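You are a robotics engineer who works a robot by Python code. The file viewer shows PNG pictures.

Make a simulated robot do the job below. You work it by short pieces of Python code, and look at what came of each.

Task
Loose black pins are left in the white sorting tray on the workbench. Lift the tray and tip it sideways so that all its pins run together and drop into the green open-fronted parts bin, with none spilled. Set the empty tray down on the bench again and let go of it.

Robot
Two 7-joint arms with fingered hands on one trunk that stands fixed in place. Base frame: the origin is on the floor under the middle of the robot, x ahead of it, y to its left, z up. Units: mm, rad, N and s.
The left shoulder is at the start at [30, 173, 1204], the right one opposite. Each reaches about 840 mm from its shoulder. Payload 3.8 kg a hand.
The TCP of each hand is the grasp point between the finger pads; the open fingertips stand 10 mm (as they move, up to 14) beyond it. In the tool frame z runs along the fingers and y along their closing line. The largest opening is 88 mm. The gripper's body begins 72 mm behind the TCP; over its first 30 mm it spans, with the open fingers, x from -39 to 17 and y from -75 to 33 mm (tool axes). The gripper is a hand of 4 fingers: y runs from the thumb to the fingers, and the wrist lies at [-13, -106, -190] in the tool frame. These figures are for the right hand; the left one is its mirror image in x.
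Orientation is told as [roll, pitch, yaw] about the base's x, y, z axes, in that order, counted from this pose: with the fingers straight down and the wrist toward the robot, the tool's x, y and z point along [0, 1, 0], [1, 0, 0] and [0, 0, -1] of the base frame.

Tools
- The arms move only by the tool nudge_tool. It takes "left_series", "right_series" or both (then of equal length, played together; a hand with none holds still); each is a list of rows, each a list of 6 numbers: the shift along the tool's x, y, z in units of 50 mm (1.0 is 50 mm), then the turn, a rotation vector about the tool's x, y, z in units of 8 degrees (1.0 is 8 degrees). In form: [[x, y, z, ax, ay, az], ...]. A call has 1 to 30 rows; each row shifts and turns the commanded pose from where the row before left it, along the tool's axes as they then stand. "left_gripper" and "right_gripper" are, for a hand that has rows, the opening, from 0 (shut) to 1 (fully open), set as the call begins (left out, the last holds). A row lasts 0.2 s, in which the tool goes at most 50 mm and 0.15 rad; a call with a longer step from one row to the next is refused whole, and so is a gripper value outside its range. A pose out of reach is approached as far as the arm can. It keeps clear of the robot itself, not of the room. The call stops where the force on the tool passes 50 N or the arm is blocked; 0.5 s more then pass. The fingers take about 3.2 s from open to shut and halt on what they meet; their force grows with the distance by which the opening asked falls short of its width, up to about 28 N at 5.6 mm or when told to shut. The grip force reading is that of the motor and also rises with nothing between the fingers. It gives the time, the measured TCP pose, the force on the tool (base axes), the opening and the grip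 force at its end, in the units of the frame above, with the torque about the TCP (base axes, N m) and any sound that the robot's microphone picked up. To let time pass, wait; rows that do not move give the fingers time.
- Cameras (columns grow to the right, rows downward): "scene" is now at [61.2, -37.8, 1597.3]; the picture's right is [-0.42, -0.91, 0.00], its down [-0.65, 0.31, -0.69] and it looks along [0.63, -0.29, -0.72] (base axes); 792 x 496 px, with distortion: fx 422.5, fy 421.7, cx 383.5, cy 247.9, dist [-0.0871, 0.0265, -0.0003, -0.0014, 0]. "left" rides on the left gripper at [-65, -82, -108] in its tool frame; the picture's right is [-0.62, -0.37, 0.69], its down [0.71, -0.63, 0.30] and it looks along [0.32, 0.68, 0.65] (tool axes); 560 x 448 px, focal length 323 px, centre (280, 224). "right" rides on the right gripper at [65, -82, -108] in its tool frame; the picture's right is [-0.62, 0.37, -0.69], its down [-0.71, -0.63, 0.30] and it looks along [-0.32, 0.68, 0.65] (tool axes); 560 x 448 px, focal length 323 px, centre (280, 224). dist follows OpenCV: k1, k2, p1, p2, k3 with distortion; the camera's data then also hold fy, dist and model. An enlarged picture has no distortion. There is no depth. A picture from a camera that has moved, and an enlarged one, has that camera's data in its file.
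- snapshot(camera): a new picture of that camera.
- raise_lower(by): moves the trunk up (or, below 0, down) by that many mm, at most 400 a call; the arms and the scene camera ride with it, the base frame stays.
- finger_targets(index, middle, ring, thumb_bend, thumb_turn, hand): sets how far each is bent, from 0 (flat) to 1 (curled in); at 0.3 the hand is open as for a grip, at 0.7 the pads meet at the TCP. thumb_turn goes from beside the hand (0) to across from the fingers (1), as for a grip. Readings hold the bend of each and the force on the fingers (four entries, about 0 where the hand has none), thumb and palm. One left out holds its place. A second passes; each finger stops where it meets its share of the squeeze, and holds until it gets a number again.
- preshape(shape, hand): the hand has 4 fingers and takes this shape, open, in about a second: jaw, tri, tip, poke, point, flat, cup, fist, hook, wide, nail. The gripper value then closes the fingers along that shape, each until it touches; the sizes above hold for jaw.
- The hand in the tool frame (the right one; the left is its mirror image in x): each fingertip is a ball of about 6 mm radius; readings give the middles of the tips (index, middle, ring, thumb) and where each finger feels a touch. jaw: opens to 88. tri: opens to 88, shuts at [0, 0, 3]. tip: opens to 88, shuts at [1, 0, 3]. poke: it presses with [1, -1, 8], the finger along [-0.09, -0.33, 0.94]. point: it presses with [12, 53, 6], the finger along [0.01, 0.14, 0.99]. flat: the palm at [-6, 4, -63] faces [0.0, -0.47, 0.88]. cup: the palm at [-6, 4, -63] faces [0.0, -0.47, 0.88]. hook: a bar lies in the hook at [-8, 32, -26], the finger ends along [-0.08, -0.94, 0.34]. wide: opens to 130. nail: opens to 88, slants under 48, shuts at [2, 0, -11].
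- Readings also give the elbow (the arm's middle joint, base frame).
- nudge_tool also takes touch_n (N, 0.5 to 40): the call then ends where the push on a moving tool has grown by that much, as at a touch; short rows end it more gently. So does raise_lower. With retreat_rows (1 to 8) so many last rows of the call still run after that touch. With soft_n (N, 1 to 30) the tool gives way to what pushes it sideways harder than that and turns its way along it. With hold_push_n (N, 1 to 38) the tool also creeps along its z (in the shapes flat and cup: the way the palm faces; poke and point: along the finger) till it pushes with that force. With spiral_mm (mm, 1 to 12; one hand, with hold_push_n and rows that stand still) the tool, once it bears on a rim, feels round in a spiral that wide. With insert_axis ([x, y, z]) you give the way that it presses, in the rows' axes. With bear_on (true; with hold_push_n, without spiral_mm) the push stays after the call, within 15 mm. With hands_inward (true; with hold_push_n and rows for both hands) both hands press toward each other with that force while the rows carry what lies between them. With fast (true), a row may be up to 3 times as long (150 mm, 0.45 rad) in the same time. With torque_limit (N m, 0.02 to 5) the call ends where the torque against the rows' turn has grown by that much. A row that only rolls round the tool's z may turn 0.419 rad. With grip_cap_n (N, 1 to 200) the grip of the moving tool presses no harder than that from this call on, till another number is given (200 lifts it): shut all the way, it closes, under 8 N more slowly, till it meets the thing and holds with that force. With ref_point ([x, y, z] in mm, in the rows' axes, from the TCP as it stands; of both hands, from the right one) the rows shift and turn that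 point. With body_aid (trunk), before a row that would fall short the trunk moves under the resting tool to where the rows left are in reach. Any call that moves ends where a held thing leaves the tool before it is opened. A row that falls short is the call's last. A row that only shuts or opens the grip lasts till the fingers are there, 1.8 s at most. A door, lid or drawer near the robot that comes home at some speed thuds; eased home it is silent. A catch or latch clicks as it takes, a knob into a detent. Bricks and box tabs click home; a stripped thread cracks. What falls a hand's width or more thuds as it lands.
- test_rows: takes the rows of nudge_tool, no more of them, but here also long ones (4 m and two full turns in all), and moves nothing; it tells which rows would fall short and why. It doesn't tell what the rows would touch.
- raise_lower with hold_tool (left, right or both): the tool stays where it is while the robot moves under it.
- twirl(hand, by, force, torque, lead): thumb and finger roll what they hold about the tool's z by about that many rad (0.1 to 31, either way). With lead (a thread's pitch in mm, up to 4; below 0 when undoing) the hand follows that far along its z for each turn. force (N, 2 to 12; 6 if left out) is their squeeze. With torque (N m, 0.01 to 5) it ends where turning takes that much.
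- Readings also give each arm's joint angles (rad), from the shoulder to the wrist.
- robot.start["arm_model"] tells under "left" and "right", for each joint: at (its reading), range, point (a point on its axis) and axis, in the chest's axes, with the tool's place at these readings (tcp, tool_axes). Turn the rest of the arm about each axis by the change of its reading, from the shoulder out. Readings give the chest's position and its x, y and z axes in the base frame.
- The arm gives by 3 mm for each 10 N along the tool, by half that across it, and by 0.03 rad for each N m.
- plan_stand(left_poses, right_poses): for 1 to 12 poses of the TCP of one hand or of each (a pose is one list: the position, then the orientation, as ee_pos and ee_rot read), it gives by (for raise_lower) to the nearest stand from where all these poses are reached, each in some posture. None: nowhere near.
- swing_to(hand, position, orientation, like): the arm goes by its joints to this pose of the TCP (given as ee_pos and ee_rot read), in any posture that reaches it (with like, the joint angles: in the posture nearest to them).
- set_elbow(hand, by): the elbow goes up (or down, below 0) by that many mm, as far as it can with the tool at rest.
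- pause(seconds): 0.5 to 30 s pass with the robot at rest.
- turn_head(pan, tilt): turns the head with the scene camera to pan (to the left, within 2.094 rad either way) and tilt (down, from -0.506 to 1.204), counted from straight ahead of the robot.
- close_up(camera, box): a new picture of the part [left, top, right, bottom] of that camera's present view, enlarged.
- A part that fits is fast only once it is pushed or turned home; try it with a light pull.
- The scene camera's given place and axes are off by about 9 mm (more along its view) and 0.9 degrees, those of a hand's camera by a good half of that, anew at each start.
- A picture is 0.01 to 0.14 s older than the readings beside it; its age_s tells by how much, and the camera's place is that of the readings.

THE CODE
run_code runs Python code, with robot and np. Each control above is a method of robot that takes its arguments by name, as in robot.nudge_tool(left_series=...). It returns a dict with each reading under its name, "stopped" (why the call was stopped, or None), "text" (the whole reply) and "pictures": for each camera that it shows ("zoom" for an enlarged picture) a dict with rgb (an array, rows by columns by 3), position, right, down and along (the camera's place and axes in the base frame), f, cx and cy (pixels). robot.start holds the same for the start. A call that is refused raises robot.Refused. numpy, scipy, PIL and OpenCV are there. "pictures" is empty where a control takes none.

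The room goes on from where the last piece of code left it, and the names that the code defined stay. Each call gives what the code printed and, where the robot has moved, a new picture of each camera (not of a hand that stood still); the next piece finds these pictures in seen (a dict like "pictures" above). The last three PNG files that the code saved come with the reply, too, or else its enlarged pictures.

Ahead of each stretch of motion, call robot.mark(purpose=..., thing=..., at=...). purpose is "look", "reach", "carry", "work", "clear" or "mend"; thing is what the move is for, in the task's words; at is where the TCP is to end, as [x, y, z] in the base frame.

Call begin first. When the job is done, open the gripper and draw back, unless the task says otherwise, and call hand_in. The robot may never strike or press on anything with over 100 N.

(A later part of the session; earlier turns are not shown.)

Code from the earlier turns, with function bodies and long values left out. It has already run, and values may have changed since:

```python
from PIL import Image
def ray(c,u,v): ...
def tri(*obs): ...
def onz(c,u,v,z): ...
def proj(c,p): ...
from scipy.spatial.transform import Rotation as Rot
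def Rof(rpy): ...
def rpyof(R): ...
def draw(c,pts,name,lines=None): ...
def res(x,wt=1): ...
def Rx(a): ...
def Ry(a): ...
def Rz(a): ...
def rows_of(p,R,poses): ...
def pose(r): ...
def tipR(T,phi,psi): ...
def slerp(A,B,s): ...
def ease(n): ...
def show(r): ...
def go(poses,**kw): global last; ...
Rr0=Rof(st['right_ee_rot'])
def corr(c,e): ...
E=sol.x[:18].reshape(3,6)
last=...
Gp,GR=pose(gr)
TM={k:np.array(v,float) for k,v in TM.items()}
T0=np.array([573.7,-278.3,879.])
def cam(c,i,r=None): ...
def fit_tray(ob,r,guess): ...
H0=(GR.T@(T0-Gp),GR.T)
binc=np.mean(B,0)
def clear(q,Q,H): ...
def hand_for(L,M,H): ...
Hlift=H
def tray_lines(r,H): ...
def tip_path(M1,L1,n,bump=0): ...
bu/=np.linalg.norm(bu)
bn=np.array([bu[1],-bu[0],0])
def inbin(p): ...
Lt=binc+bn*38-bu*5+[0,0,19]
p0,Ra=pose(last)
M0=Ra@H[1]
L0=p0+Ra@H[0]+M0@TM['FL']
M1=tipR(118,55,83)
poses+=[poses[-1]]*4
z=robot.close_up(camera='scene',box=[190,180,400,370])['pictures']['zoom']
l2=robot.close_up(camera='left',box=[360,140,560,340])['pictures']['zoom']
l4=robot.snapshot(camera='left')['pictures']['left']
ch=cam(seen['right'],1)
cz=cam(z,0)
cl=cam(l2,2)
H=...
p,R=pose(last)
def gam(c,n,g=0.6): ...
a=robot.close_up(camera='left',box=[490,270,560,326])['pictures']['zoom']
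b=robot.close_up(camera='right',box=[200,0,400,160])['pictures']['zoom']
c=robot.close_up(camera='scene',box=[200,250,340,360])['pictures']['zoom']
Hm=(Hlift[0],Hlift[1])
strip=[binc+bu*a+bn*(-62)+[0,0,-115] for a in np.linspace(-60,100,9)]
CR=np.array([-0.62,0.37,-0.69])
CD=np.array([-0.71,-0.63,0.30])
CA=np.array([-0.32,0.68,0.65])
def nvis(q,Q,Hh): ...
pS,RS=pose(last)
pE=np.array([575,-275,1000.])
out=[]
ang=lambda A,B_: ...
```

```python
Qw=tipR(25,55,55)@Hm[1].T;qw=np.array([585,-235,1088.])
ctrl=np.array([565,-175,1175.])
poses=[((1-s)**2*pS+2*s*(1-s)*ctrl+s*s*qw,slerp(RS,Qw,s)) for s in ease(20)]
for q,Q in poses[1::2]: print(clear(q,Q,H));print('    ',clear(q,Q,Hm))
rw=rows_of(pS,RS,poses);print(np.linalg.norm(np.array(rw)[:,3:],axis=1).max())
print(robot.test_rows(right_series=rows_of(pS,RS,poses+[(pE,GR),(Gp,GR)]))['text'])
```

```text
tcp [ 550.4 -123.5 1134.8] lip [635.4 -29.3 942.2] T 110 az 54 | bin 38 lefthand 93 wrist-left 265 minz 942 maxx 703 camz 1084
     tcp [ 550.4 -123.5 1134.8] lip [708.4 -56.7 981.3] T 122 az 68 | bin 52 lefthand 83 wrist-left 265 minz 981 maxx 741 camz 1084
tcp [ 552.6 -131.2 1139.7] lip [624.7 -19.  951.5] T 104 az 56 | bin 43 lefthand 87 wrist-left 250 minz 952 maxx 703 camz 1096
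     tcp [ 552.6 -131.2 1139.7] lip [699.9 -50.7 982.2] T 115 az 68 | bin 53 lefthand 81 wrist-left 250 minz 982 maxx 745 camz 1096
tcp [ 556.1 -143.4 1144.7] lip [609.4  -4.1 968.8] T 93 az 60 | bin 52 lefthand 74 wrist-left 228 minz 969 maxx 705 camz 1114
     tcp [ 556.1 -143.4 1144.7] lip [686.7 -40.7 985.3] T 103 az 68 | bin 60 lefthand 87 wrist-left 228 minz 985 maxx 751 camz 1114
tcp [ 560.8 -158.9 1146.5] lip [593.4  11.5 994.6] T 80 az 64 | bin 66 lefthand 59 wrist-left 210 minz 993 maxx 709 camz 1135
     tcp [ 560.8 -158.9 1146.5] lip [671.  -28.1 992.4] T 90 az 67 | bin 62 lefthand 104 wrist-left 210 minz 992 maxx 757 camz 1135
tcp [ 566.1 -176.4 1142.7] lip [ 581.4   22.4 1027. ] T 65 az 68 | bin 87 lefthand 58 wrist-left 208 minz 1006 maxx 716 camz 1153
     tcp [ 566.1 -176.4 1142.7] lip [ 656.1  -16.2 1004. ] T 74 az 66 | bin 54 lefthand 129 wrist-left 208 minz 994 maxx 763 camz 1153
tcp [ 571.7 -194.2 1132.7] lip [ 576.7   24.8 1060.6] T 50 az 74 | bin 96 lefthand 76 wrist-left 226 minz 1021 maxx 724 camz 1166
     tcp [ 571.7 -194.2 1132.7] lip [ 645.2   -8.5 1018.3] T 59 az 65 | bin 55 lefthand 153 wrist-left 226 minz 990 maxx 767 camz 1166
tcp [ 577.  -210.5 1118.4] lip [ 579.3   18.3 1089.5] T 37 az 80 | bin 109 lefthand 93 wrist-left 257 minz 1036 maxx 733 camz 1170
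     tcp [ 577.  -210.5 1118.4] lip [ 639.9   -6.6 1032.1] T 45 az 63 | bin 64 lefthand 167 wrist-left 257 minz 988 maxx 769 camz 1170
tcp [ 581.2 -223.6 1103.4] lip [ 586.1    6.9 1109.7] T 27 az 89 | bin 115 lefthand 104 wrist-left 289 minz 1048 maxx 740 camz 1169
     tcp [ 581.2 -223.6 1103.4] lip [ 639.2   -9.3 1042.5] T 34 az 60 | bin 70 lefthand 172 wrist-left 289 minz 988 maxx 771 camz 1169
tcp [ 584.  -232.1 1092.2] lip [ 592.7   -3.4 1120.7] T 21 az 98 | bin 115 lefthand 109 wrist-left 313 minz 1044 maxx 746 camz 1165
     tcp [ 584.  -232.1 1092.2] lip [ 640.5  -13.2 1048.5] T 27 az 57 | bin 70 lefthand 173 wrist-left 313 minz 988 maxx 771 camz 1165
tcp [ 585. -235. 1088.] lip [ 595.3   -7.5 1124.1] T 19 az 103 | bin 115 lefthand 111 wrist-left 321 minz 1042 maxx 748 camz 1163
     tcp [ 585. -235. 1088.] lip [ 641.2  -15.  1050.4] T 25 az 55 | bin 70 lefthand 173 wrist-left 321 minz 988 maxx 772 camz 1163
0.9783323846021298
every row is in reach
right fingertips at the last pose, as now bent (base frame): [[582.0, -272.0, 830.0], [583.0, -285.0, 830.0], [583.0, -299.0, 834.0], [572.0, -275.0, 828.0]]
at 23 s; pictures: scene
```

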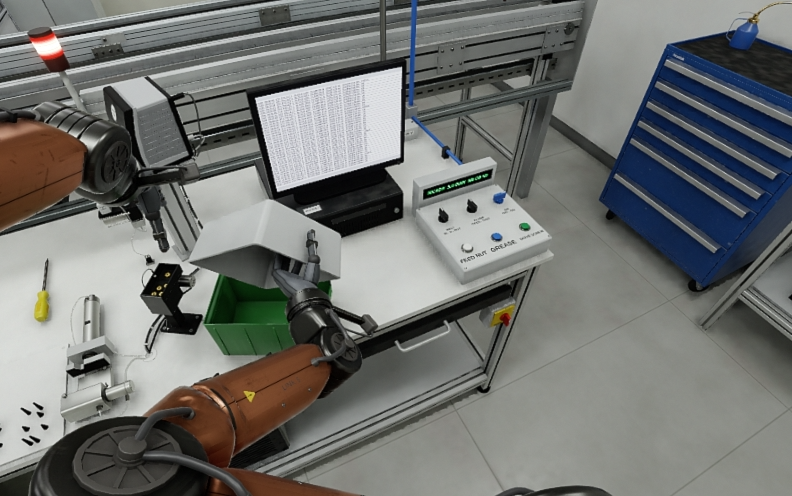

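```python
ctrl=np.array([568,-195,1170.])
poses=[((1-s)**2*pS+2*s*(1-s)*ctrl+s*s*qw,slerp(RS,Qw,s)) for s in ease(21)]
robot.mark(purpose='carry',thing='empty white sorting tray',at=[579,-275,832])
go(poses)
z=robot.close_up(camera='scene',box=[190,150,450,370])['pictures']['zoom']
b=robot.close_up(camera='right',box=[0,0,260,300])['pictures']['zoom']
draw(cam(z,0),[],'a.png',tray_lines(last,Hm)[:4]);gam(b,'b.png')
```

```text
stopped None
time 27.4
right_ee_pos [585.7, -235.6, 1089.2]
right_ee_rot [-0.349, -0.051, 1.064]
right_contact_force [-0.3, -0.5, -2.7]
right_torque [-0.19, 0.14, 0.01]
right_opening 0.0
right_grip_force 27.6
right_bend [0.7, 0.71, 0.71, 0.67, 1.0]
right_finger forces [15.9, 7.7, 4.5, 0.1, 27.7, 0.0]
right_fingertips [[5.4, 2.0, 3.7], [-9.4, 1.9, 3.4], [-22.9, 3.0, 0.6], [1.0, -7.8, 1.7]]
right_joint angles [0.852, 0.773, 0.941, 1.63, -0.695, 0.492, -0.998]
right_elbow [210.8, -399.8, 1353.0]
left_ee_pos [589.9, 72.2, 1206.5]
chest position [1.0, -0.0, 1204.4]
{'right_touch': [[5.0, -1.9, 2.1], [-9.9, -1.7, 2.4], [-21.4, -0.2, -1.4], [0.9, -5.0, 2.2]], "right joints allow a turn about the tool's z of": [6.283, -2.443]}
at 27 s; pictures: scene, right, a.png, b.png
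```

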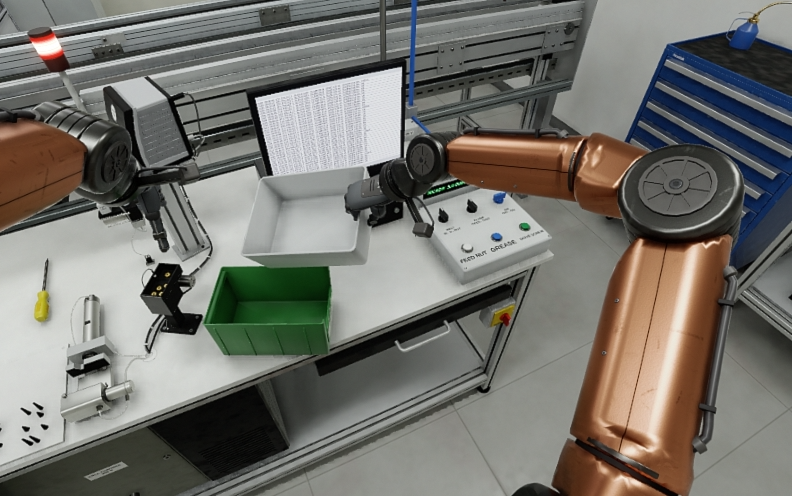

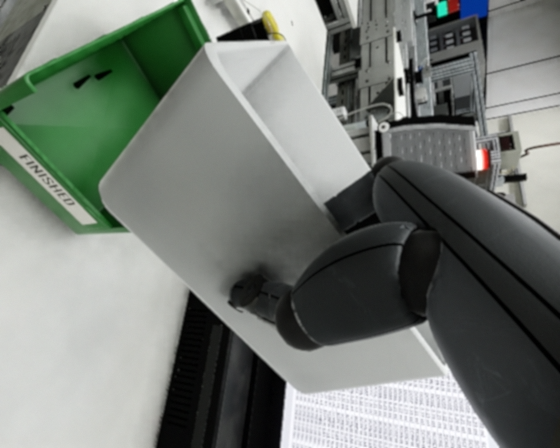

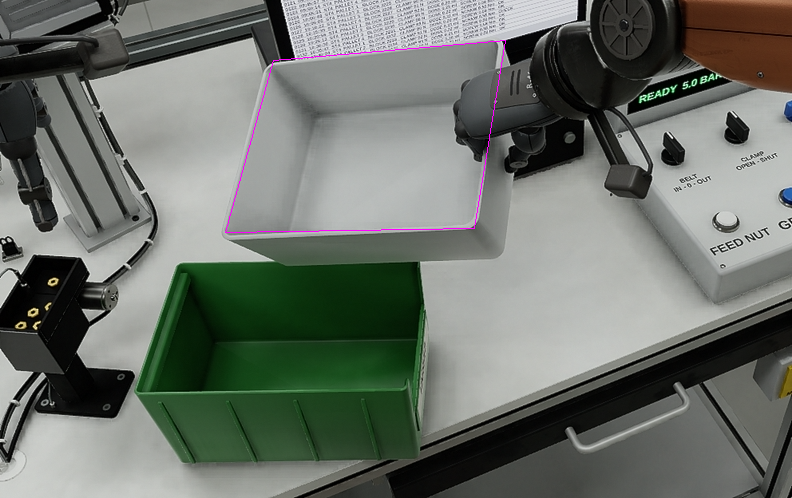

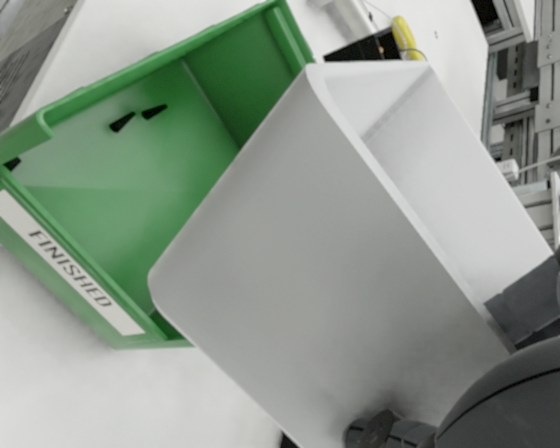

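```python
b=robot.close_up(camera='right',box=[0,50,125,150])['pictures']['zoom'];gam(b,'b.png',0.7)
ch=cam(seen['right'],1);cz=cam(z,0)
for uv in ((6,109),(82,81),(103,75)): print('pin',inbin(onz(ch,*uv,812)))
H=fit_tray([(ch,'NL',201,45,.008),(ch,'FL',286,41,.005),(ch,'NR',448,375,.008),(ch,'NLb',99,192,.012),(ch,'NRb',300,393,.012),(cz,'FL',223,236,.002),(cz,'FR',270,63,.002),(cz,'NL',475,229,.002),(cz,'NR',503,41,.002)],last,Hm)
Hd=Hlift
print('lift',np.degrees(Rot.from_matrix(H0[1].T@Hlift[1]).as_rotvec()))
Hd=((H[0]+Hlift[0])/2,slerp(H[1],Hlift[1],0.5))
qd,Qd=hand_for(T0+TM['FL']+[-3,-2,0],np.eye(3),Hd);print(qd,np.degrees(rpyof(Qd)))
pS,RS=pose(last);q3=qd+[0,0,14]
c1_=np.array([580,-290,1080.]);c2_=qd+[0,-4,210]
poses=[]
for s in ease(27):
    q=(1-s)**3*pS+3*s*(1-s)**2*c1_+3*s*s*(1-s)*c2_+s**3*q3
    k=min(1,s/0.66);k=1-(1-k)**1.6
    poses.append((q,slerp(RS,Qd,k)))
for q,Q in poses[0::2]: print(clear(q,Q,H))
rw=np.array(rows_of(pS,RS,poses));print(np.linalg.norm(rw[:,3:],axis=1).max(),np.linalg.norm(rw[:,:3],axis=1).max())
print(robot.test_rows(right_series=rw.tolist())['text'])
```

```text
pin [ -77.2  -58.2 -114.9]
pin [  14.1  -47.4 -114.9]
pin [  45.3  -42.  -114.9]
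cost 7.2 turn in hand [ 1.2  3.4 -0.8] pinch [  9.6   3.7 -46.8] tilt 24.0 az 53.2 lip [ 637.3  -13.7 1054.9]
lift [ 0.2  3.7 -1.9]
[ 580.3 -276.6  833. ] [ -0.8 -18.6   1.8]
tcp [ 585.6 -236.1 1089.1] lip [ 639.   -14.6 1055.6] T 24 az 53 | bin 75 lefthand 168 wrist-left 322 minz 993 maxx 771 camz 1164
tcp [ 585.2 -240.3 1088.3] lip [ 652.1  -21.6 1061.2] T 22 az 55 | bin 75 lefthand 167 wrist-left 326 minz 997 maxx 779 camz 1162
tcp [ 584.4 -247.8 1086.3] lip [ 676.   -36.9 1071.1] T 20 az 59 | bin 75 lefthand 171 wrist-left 332 minz 1005 maxx 791 camz 1158
tcp [ 583.4 -256.8 1082.3] lip [ 706.2  -61.8 1082.6] T 16 az 63 | bin 82 lefthand 187 wrist-left 337 minz 1014 maxx 803 camz 1153
tcp [ 582.4 -265.5 1075. ] lip [ 736.8  -95.3 1091.4] T 11 az 68 | bin 94 lefthand 216 wrist-left 341 minz 1021 maxx 809 camz 1145
tcp [ 581.6 -272.6 1062.8] lip [ 762.1 -132.8 1093.3] T 7 az 74 | bin 94 lefthand 248 wrist-left 342 minz 1021 maxx 809 camz 1134
tcp [ 581.  -277.2 1044. ] lip [ 779.4 -167.5 1084.7] T 3 az 79 | bin 84 lefthand 275 wrist-left 344 minz 1011 maxx 802 camz 1117
tcp [ 580.6 -279.4 1017.8] lip [ 788.7 -192.3 1064.4] T 0 az 98 | bin 66 lefthand 296 wrist-left 349 minz 990 maxx 795 camz 1092
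tcp [ 580.4 -279.8  984.7] lip [ 790.8 -199.2 1032.7] T 0 az -109 | bin 39 lefthand 315 wrist-left 363 minz 957 maxx 792 camz 1060
tcp [ 580.3 -279.1  947.2] lip [ 790.7 -198.5  995.2] T 0 az -109 | bin 25 lefthand 336 wrist-left 383 minz 919 maxx 792 camz 1022
tcp [ 580.3 -278.1  909.5] lip [ 790.7 -197.5  957.5] T 0 az -109 | bin 24 lefthand 360 wrist-left 405 minz 882 maxx 792 camz 985
tcp [ 580.3 -277.2  876.9] lip [ 790.7 -196.7  925. ] T 0 az -109 | bin 23 lefthand 383 wrist-left 426 minz 849 maxx 792 camz 952
tcp [ 580.3 -276.7  854.8] lip [ 790.7 -196.1  902.9] T 0 az -109 | bin 33 lefthand 399 wrist-left 435 minz 827 maxx 792 camz 930
tcp [ 580.3 -276.6  847. ] lip [ 790.7 -196.   895.1] T 0 az -109 | bin 39 lefthand 405 wrist-left 439 minz 819 maxx 792 camz 922
0.690510897889547 0.3830006817482663
every row is in reach
right fingertips at the last pose, as now bent (base frame): [[584.0, -272.0, 843.0], [584.0, -286.0, 844.0], [585.0, -299.0, 848.0], [574.0, -276.0, 842.0]]
at 27 s; pictures: scene, b.png
```

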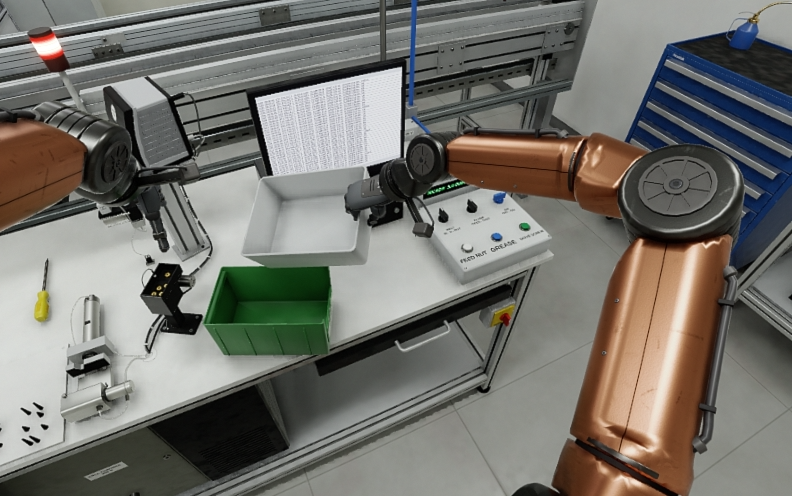

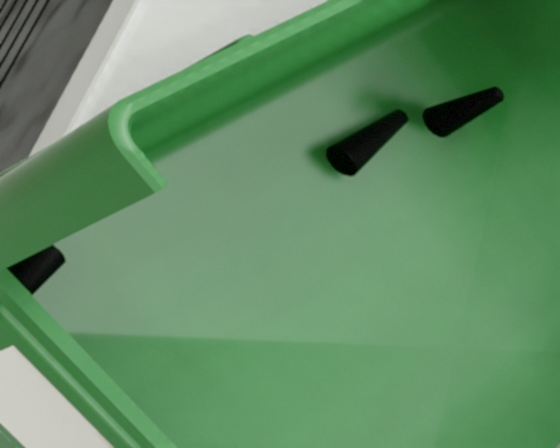

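```python
poses=[]
for s in ease(21):
    q=(1-s)**3*pS+3*s*(1-s)**2*c1_+3*s*s*(1-s)*c2_+s**3*q3
    k=min(1,s/0.66);k=1-(1-k)**1.6
    poses.append((q,slerp(RS,Qd,k)))
robot.mark(purpose='carry',thing='empty white sorting tray',at=[580,-277,832])
go(poses)
if last['stopped'] is None:
    p0,Ra=pose(last)
    go([(p0+[0,0,-d],Ra) for d in (4,8,11,13,15,16.5,18,19.5)],touch_n=2.2)
z=robot.close_up(camera='scene',box=[290,190,470,350])['pictures']['zoom']
```

```text
stopped None
time 31.8
right_ee_pos [581.5, -276.4, 847.5]
right_ee_rot [-0.017, -0.324, 0.033]
right_contact_force [0.2, 0.1, -2.7]
right_torque [0.05, 0.26, 0.02]
right_opening 0.0
right_grip_force 28.7
right_bend [0.69, 0.71, 0.72, 0.67, 1.0]
right_finger forces [17.8, 7.5, 1.5, 0.1, 27.2, 0.1]
right_fingertips [[5.3, 2.5, 3.7], [-9.3, 0.5, 3.2], [-22.3, 1.0, -2.0], [2.0, -7.8, 1.3]]
right_joint angles [0.508, 1.105, 0.089, 1.721, -0.271, -0.679, -0.431]
right_elbow [295.7, -346.6, 1259.9]
left_ee_pos [589.9, 72.0, 1206.5]
chest position [1.0, -0.2, 1204.4]
{'right_touch': [[7.6, 0.0, 2.4], [-7.8, -1.6, 2.2], [-22.5, -2.7, -3.2], [1.9, -5.3, 2.0]], "right joints allow a turn about the tool's z of": [6.109, -0.524]}
stopped stopped in row 8 (right hand): the force on the tool changed by as much as was asked; the commanded pose now lies on the row's line, as far along as the tool got
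time 33.9
right_ee_pos [580.8, -277.4, 831.6]
right_ee_rot [-0.021, -0.329, 0.036]
right_contact_force [-0.4, 0.5, -1.0]
right_torque [-0.08, 0.17, 0.0]
right_opening 0.0
right_grip_force 27.9
right_bend [0.69, 0.71, 0.72, 0.67, 1.0]
right_finger forces [16.4, 7.9, 2.1, 0.0, 27.1, 0.0]
right_fingertips [[5.3, 2.5, 3.7], [-9.2, 2.4, 3.2], [-22.5, 1.9, -0.8], [0.5, -7.9, 0.2]]
right_joint angles [0.517, 1.147, 0.086, 1.689, -0.286, -0.695, -0.428]
right_elbow [301.9, -346.7, 1244.4]
left_ee_pos [589.8, 72.0, 1206.5]
chest position [0.9, -0.1, 1204.4]
{'right_touch': [[7.2, -0.2, 2.9], [-7.4, -0.9, 2.4], [-22.6, -1.1, -2.1], [0.1, -4.1, 2.2]], "right joints allow a turn about the tool's z of": [6.109, -0.524], 'stopped in row 8 (right hand)': "the force on the tool changed by as much as was asked; the commanded pose now lies on the row's line, as far along as the tool got"}
at 34 s; pictures: scene, right, 066_zoom.png
```

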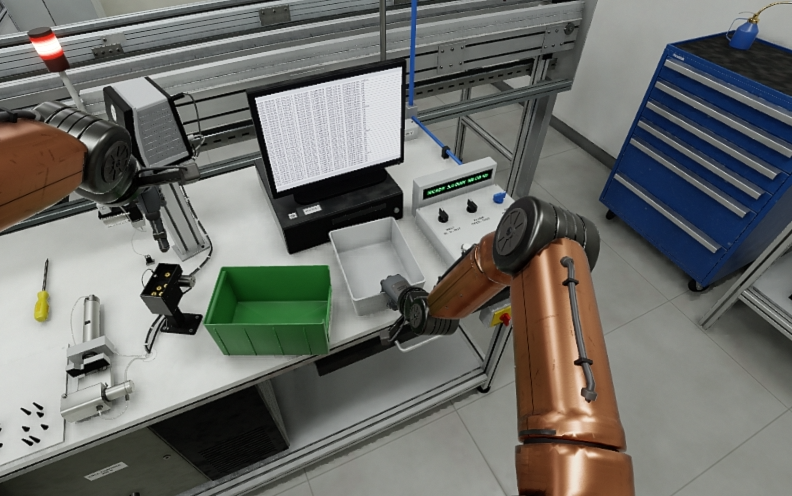

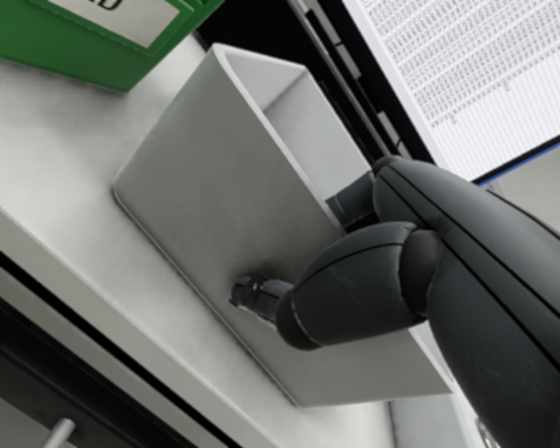

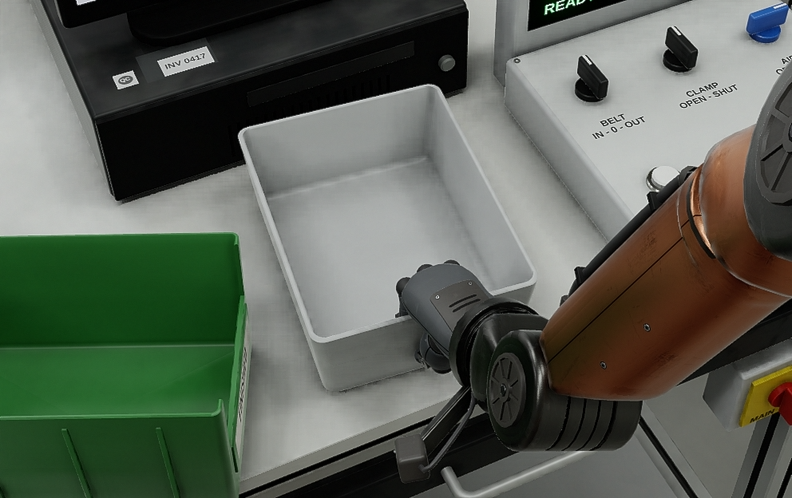

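```python
ch=cam(seen['right'],1);cz=cam(z,0)
H=fit_tray([(ch,'NL',212,46,.008),(ch,'FL',304,66,.005),(ch,'NR',454,392,.008),(ch,'NLb',113,187,.012),(ch,'NRb',299,406,.012),(cz,'FL',239,131,.002),(cz,'FR',434,84,.002),(cz,'NL',315,342,.002),(cz,'NR',536,282,.002)],last,H)
p0,Ra=pose(last);M=Ra@H[1];print('origin',p0+Ra@H[0],'yaw',np.degrees(np.arctan2(M[1,0],M[0,0])))
if M[2,2]>np.cos(np.radians(2)) and abs((p0+Ra@H[0])[2]-879)<4:
    end=np.array([480,-300,1040.])
    robot.mark(purpose='clear',thing='empty white sorting tray',at=end.tolist())
    last=robot.nudge_tool(right_series=[[0]*6],right_gripper=0.38);show(last)
    if last['right_opening']>25:
        p0,Ra=pose(last);a1=p0+[-8,0,110];a2=p0+[-15,0,165]
        go([((1-s)**3*p0+3*s*(1-s)**2*a1+3*s*s*(1-s)*a2+s**3*end,Ra) for s in ease(11)])
z=robot.close_up(camera='scene',box=[180,190,470,380])['pictures']['zoom']
l2=robot.snapshot(camera='left')['pictures']['left']
draw(z,[],'a.png');draw(l2,[],'b.png')
```

```text
cost 3.8 turn in hand [ 0.9  3.3 -7.3] pinch [  9.3   3.  -47.1] tilt 0.6 az -173.6 lip [ 798.9 -219.6  880.9]
origin [ 570.8 -279.5  878.6] yaw -5.768880632972623
stopped None
time 35.1
right_ee_pos [581.2, -277.5, 831.1]
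right_ee_rot [-0.021, -0.329, 0.036]
right_contact_force [-0.7, 0.3, 0.4]
right_torque [0.01, 0.01, -0.03]
right_opening 34.6
right_grip_force 0.1
right_bend [0.55, 0.55, 0.55, 0.53, 1.0]
right_finger forces [0.1, 0.1, 0.1, 0.1, 0.0, 0.1]
right_fingertips [[5.0, 22.9, 2.6], [-8.5, 22.7, 2.5], [-24.0, 21.8, -0.3], [0.4, -24.4, 2.6]]
right_joint angles [0.517, 1.15, 0.086, 1.686, -0.288, -0.691, -0.428]
right_elbow [299.2, -348.8, 1244.7]
left_ee_pos [589.7, 72.1, 1206.6]
chest position [0.8, -0.1, 1204.4]
{'left_mean force': [-0.42, -0.04, -0.14], 'right_mean force': [-0.12, -0.06, 0.04], "right joints allow a turn about the tool's z of": [6.109, -0.524]}
stopped None
time 37.8
right_ee_pos [481.6, -299.8, 1039.3]
right_ee_rot [-0.021, -0.329, 0.036]
right_contact_force [-1.2, -0.5, -1.2]
right_torque [0.03, 0.0, 0.02]
right_opening 35.0
right_grip_force 0.1
right_bend [0.55, 0.55, 0.55, 0.52, 1.0]
right_finger forces [0.0, 0.0, 0.1, 0.1, 0.1, 0.0]
right_fingertips [[5.0, 22.9, 2.6], [-8.5, 22.7, 2.5], [-22.7, 23.6, 0.1], [0.4, -24.4, 2.6]]
right_joint angles [0.56, 0.4, 0.127, 2.288, -0.316, -0.555, -0.333]
right_elbow [168.9, -345.1, 1441.9]
left_ee_pos [589.6, 72.1, 1206.6]
chest position [0.7, -0.1, 1204.4]
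{"right joints allow a turn about the tool's z of": [6.109, -0.349]}
at 38 s; pictures: scene, right, a.png, b.png
```

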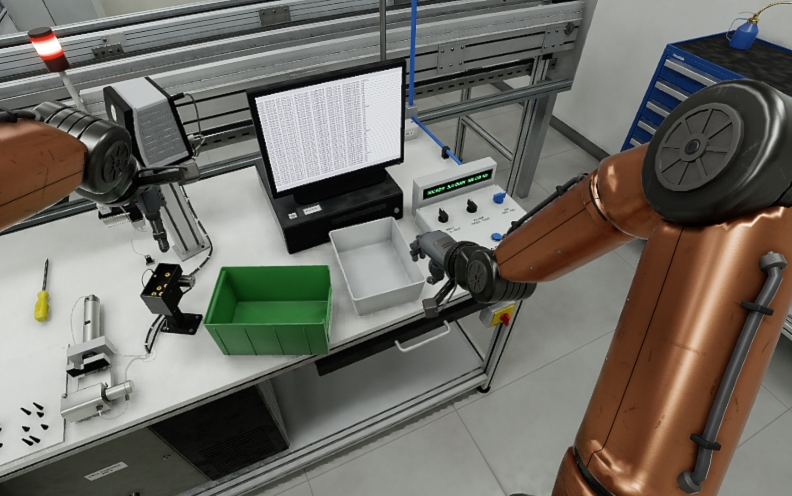

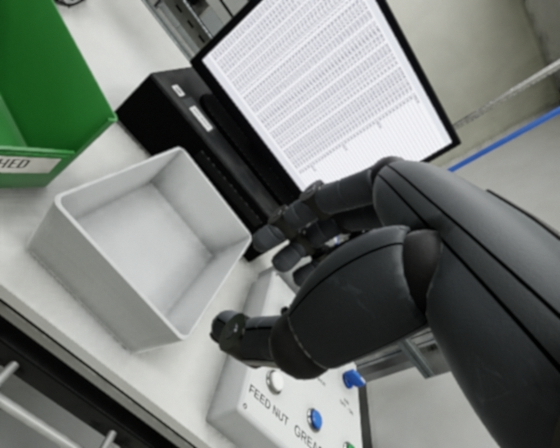

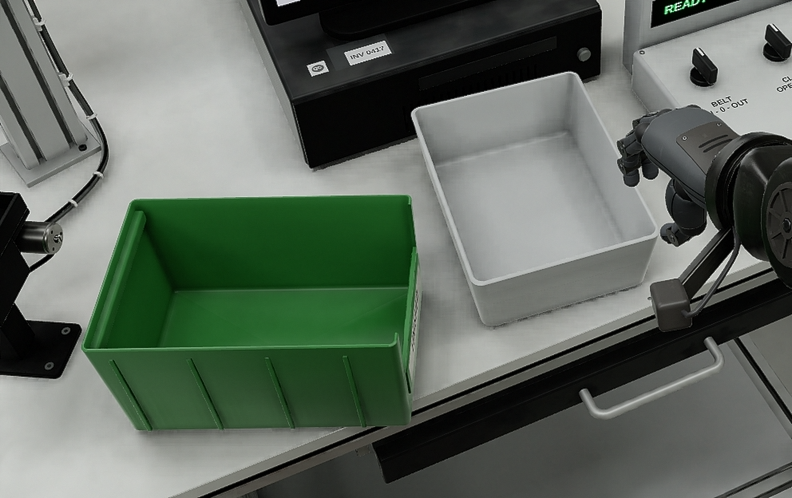

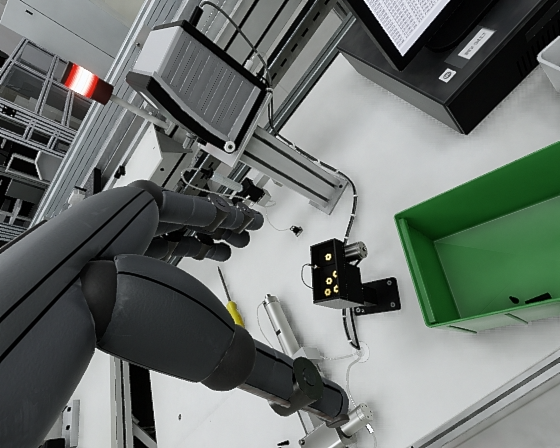

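Request:
hand_in()

```text
Handed in.
```

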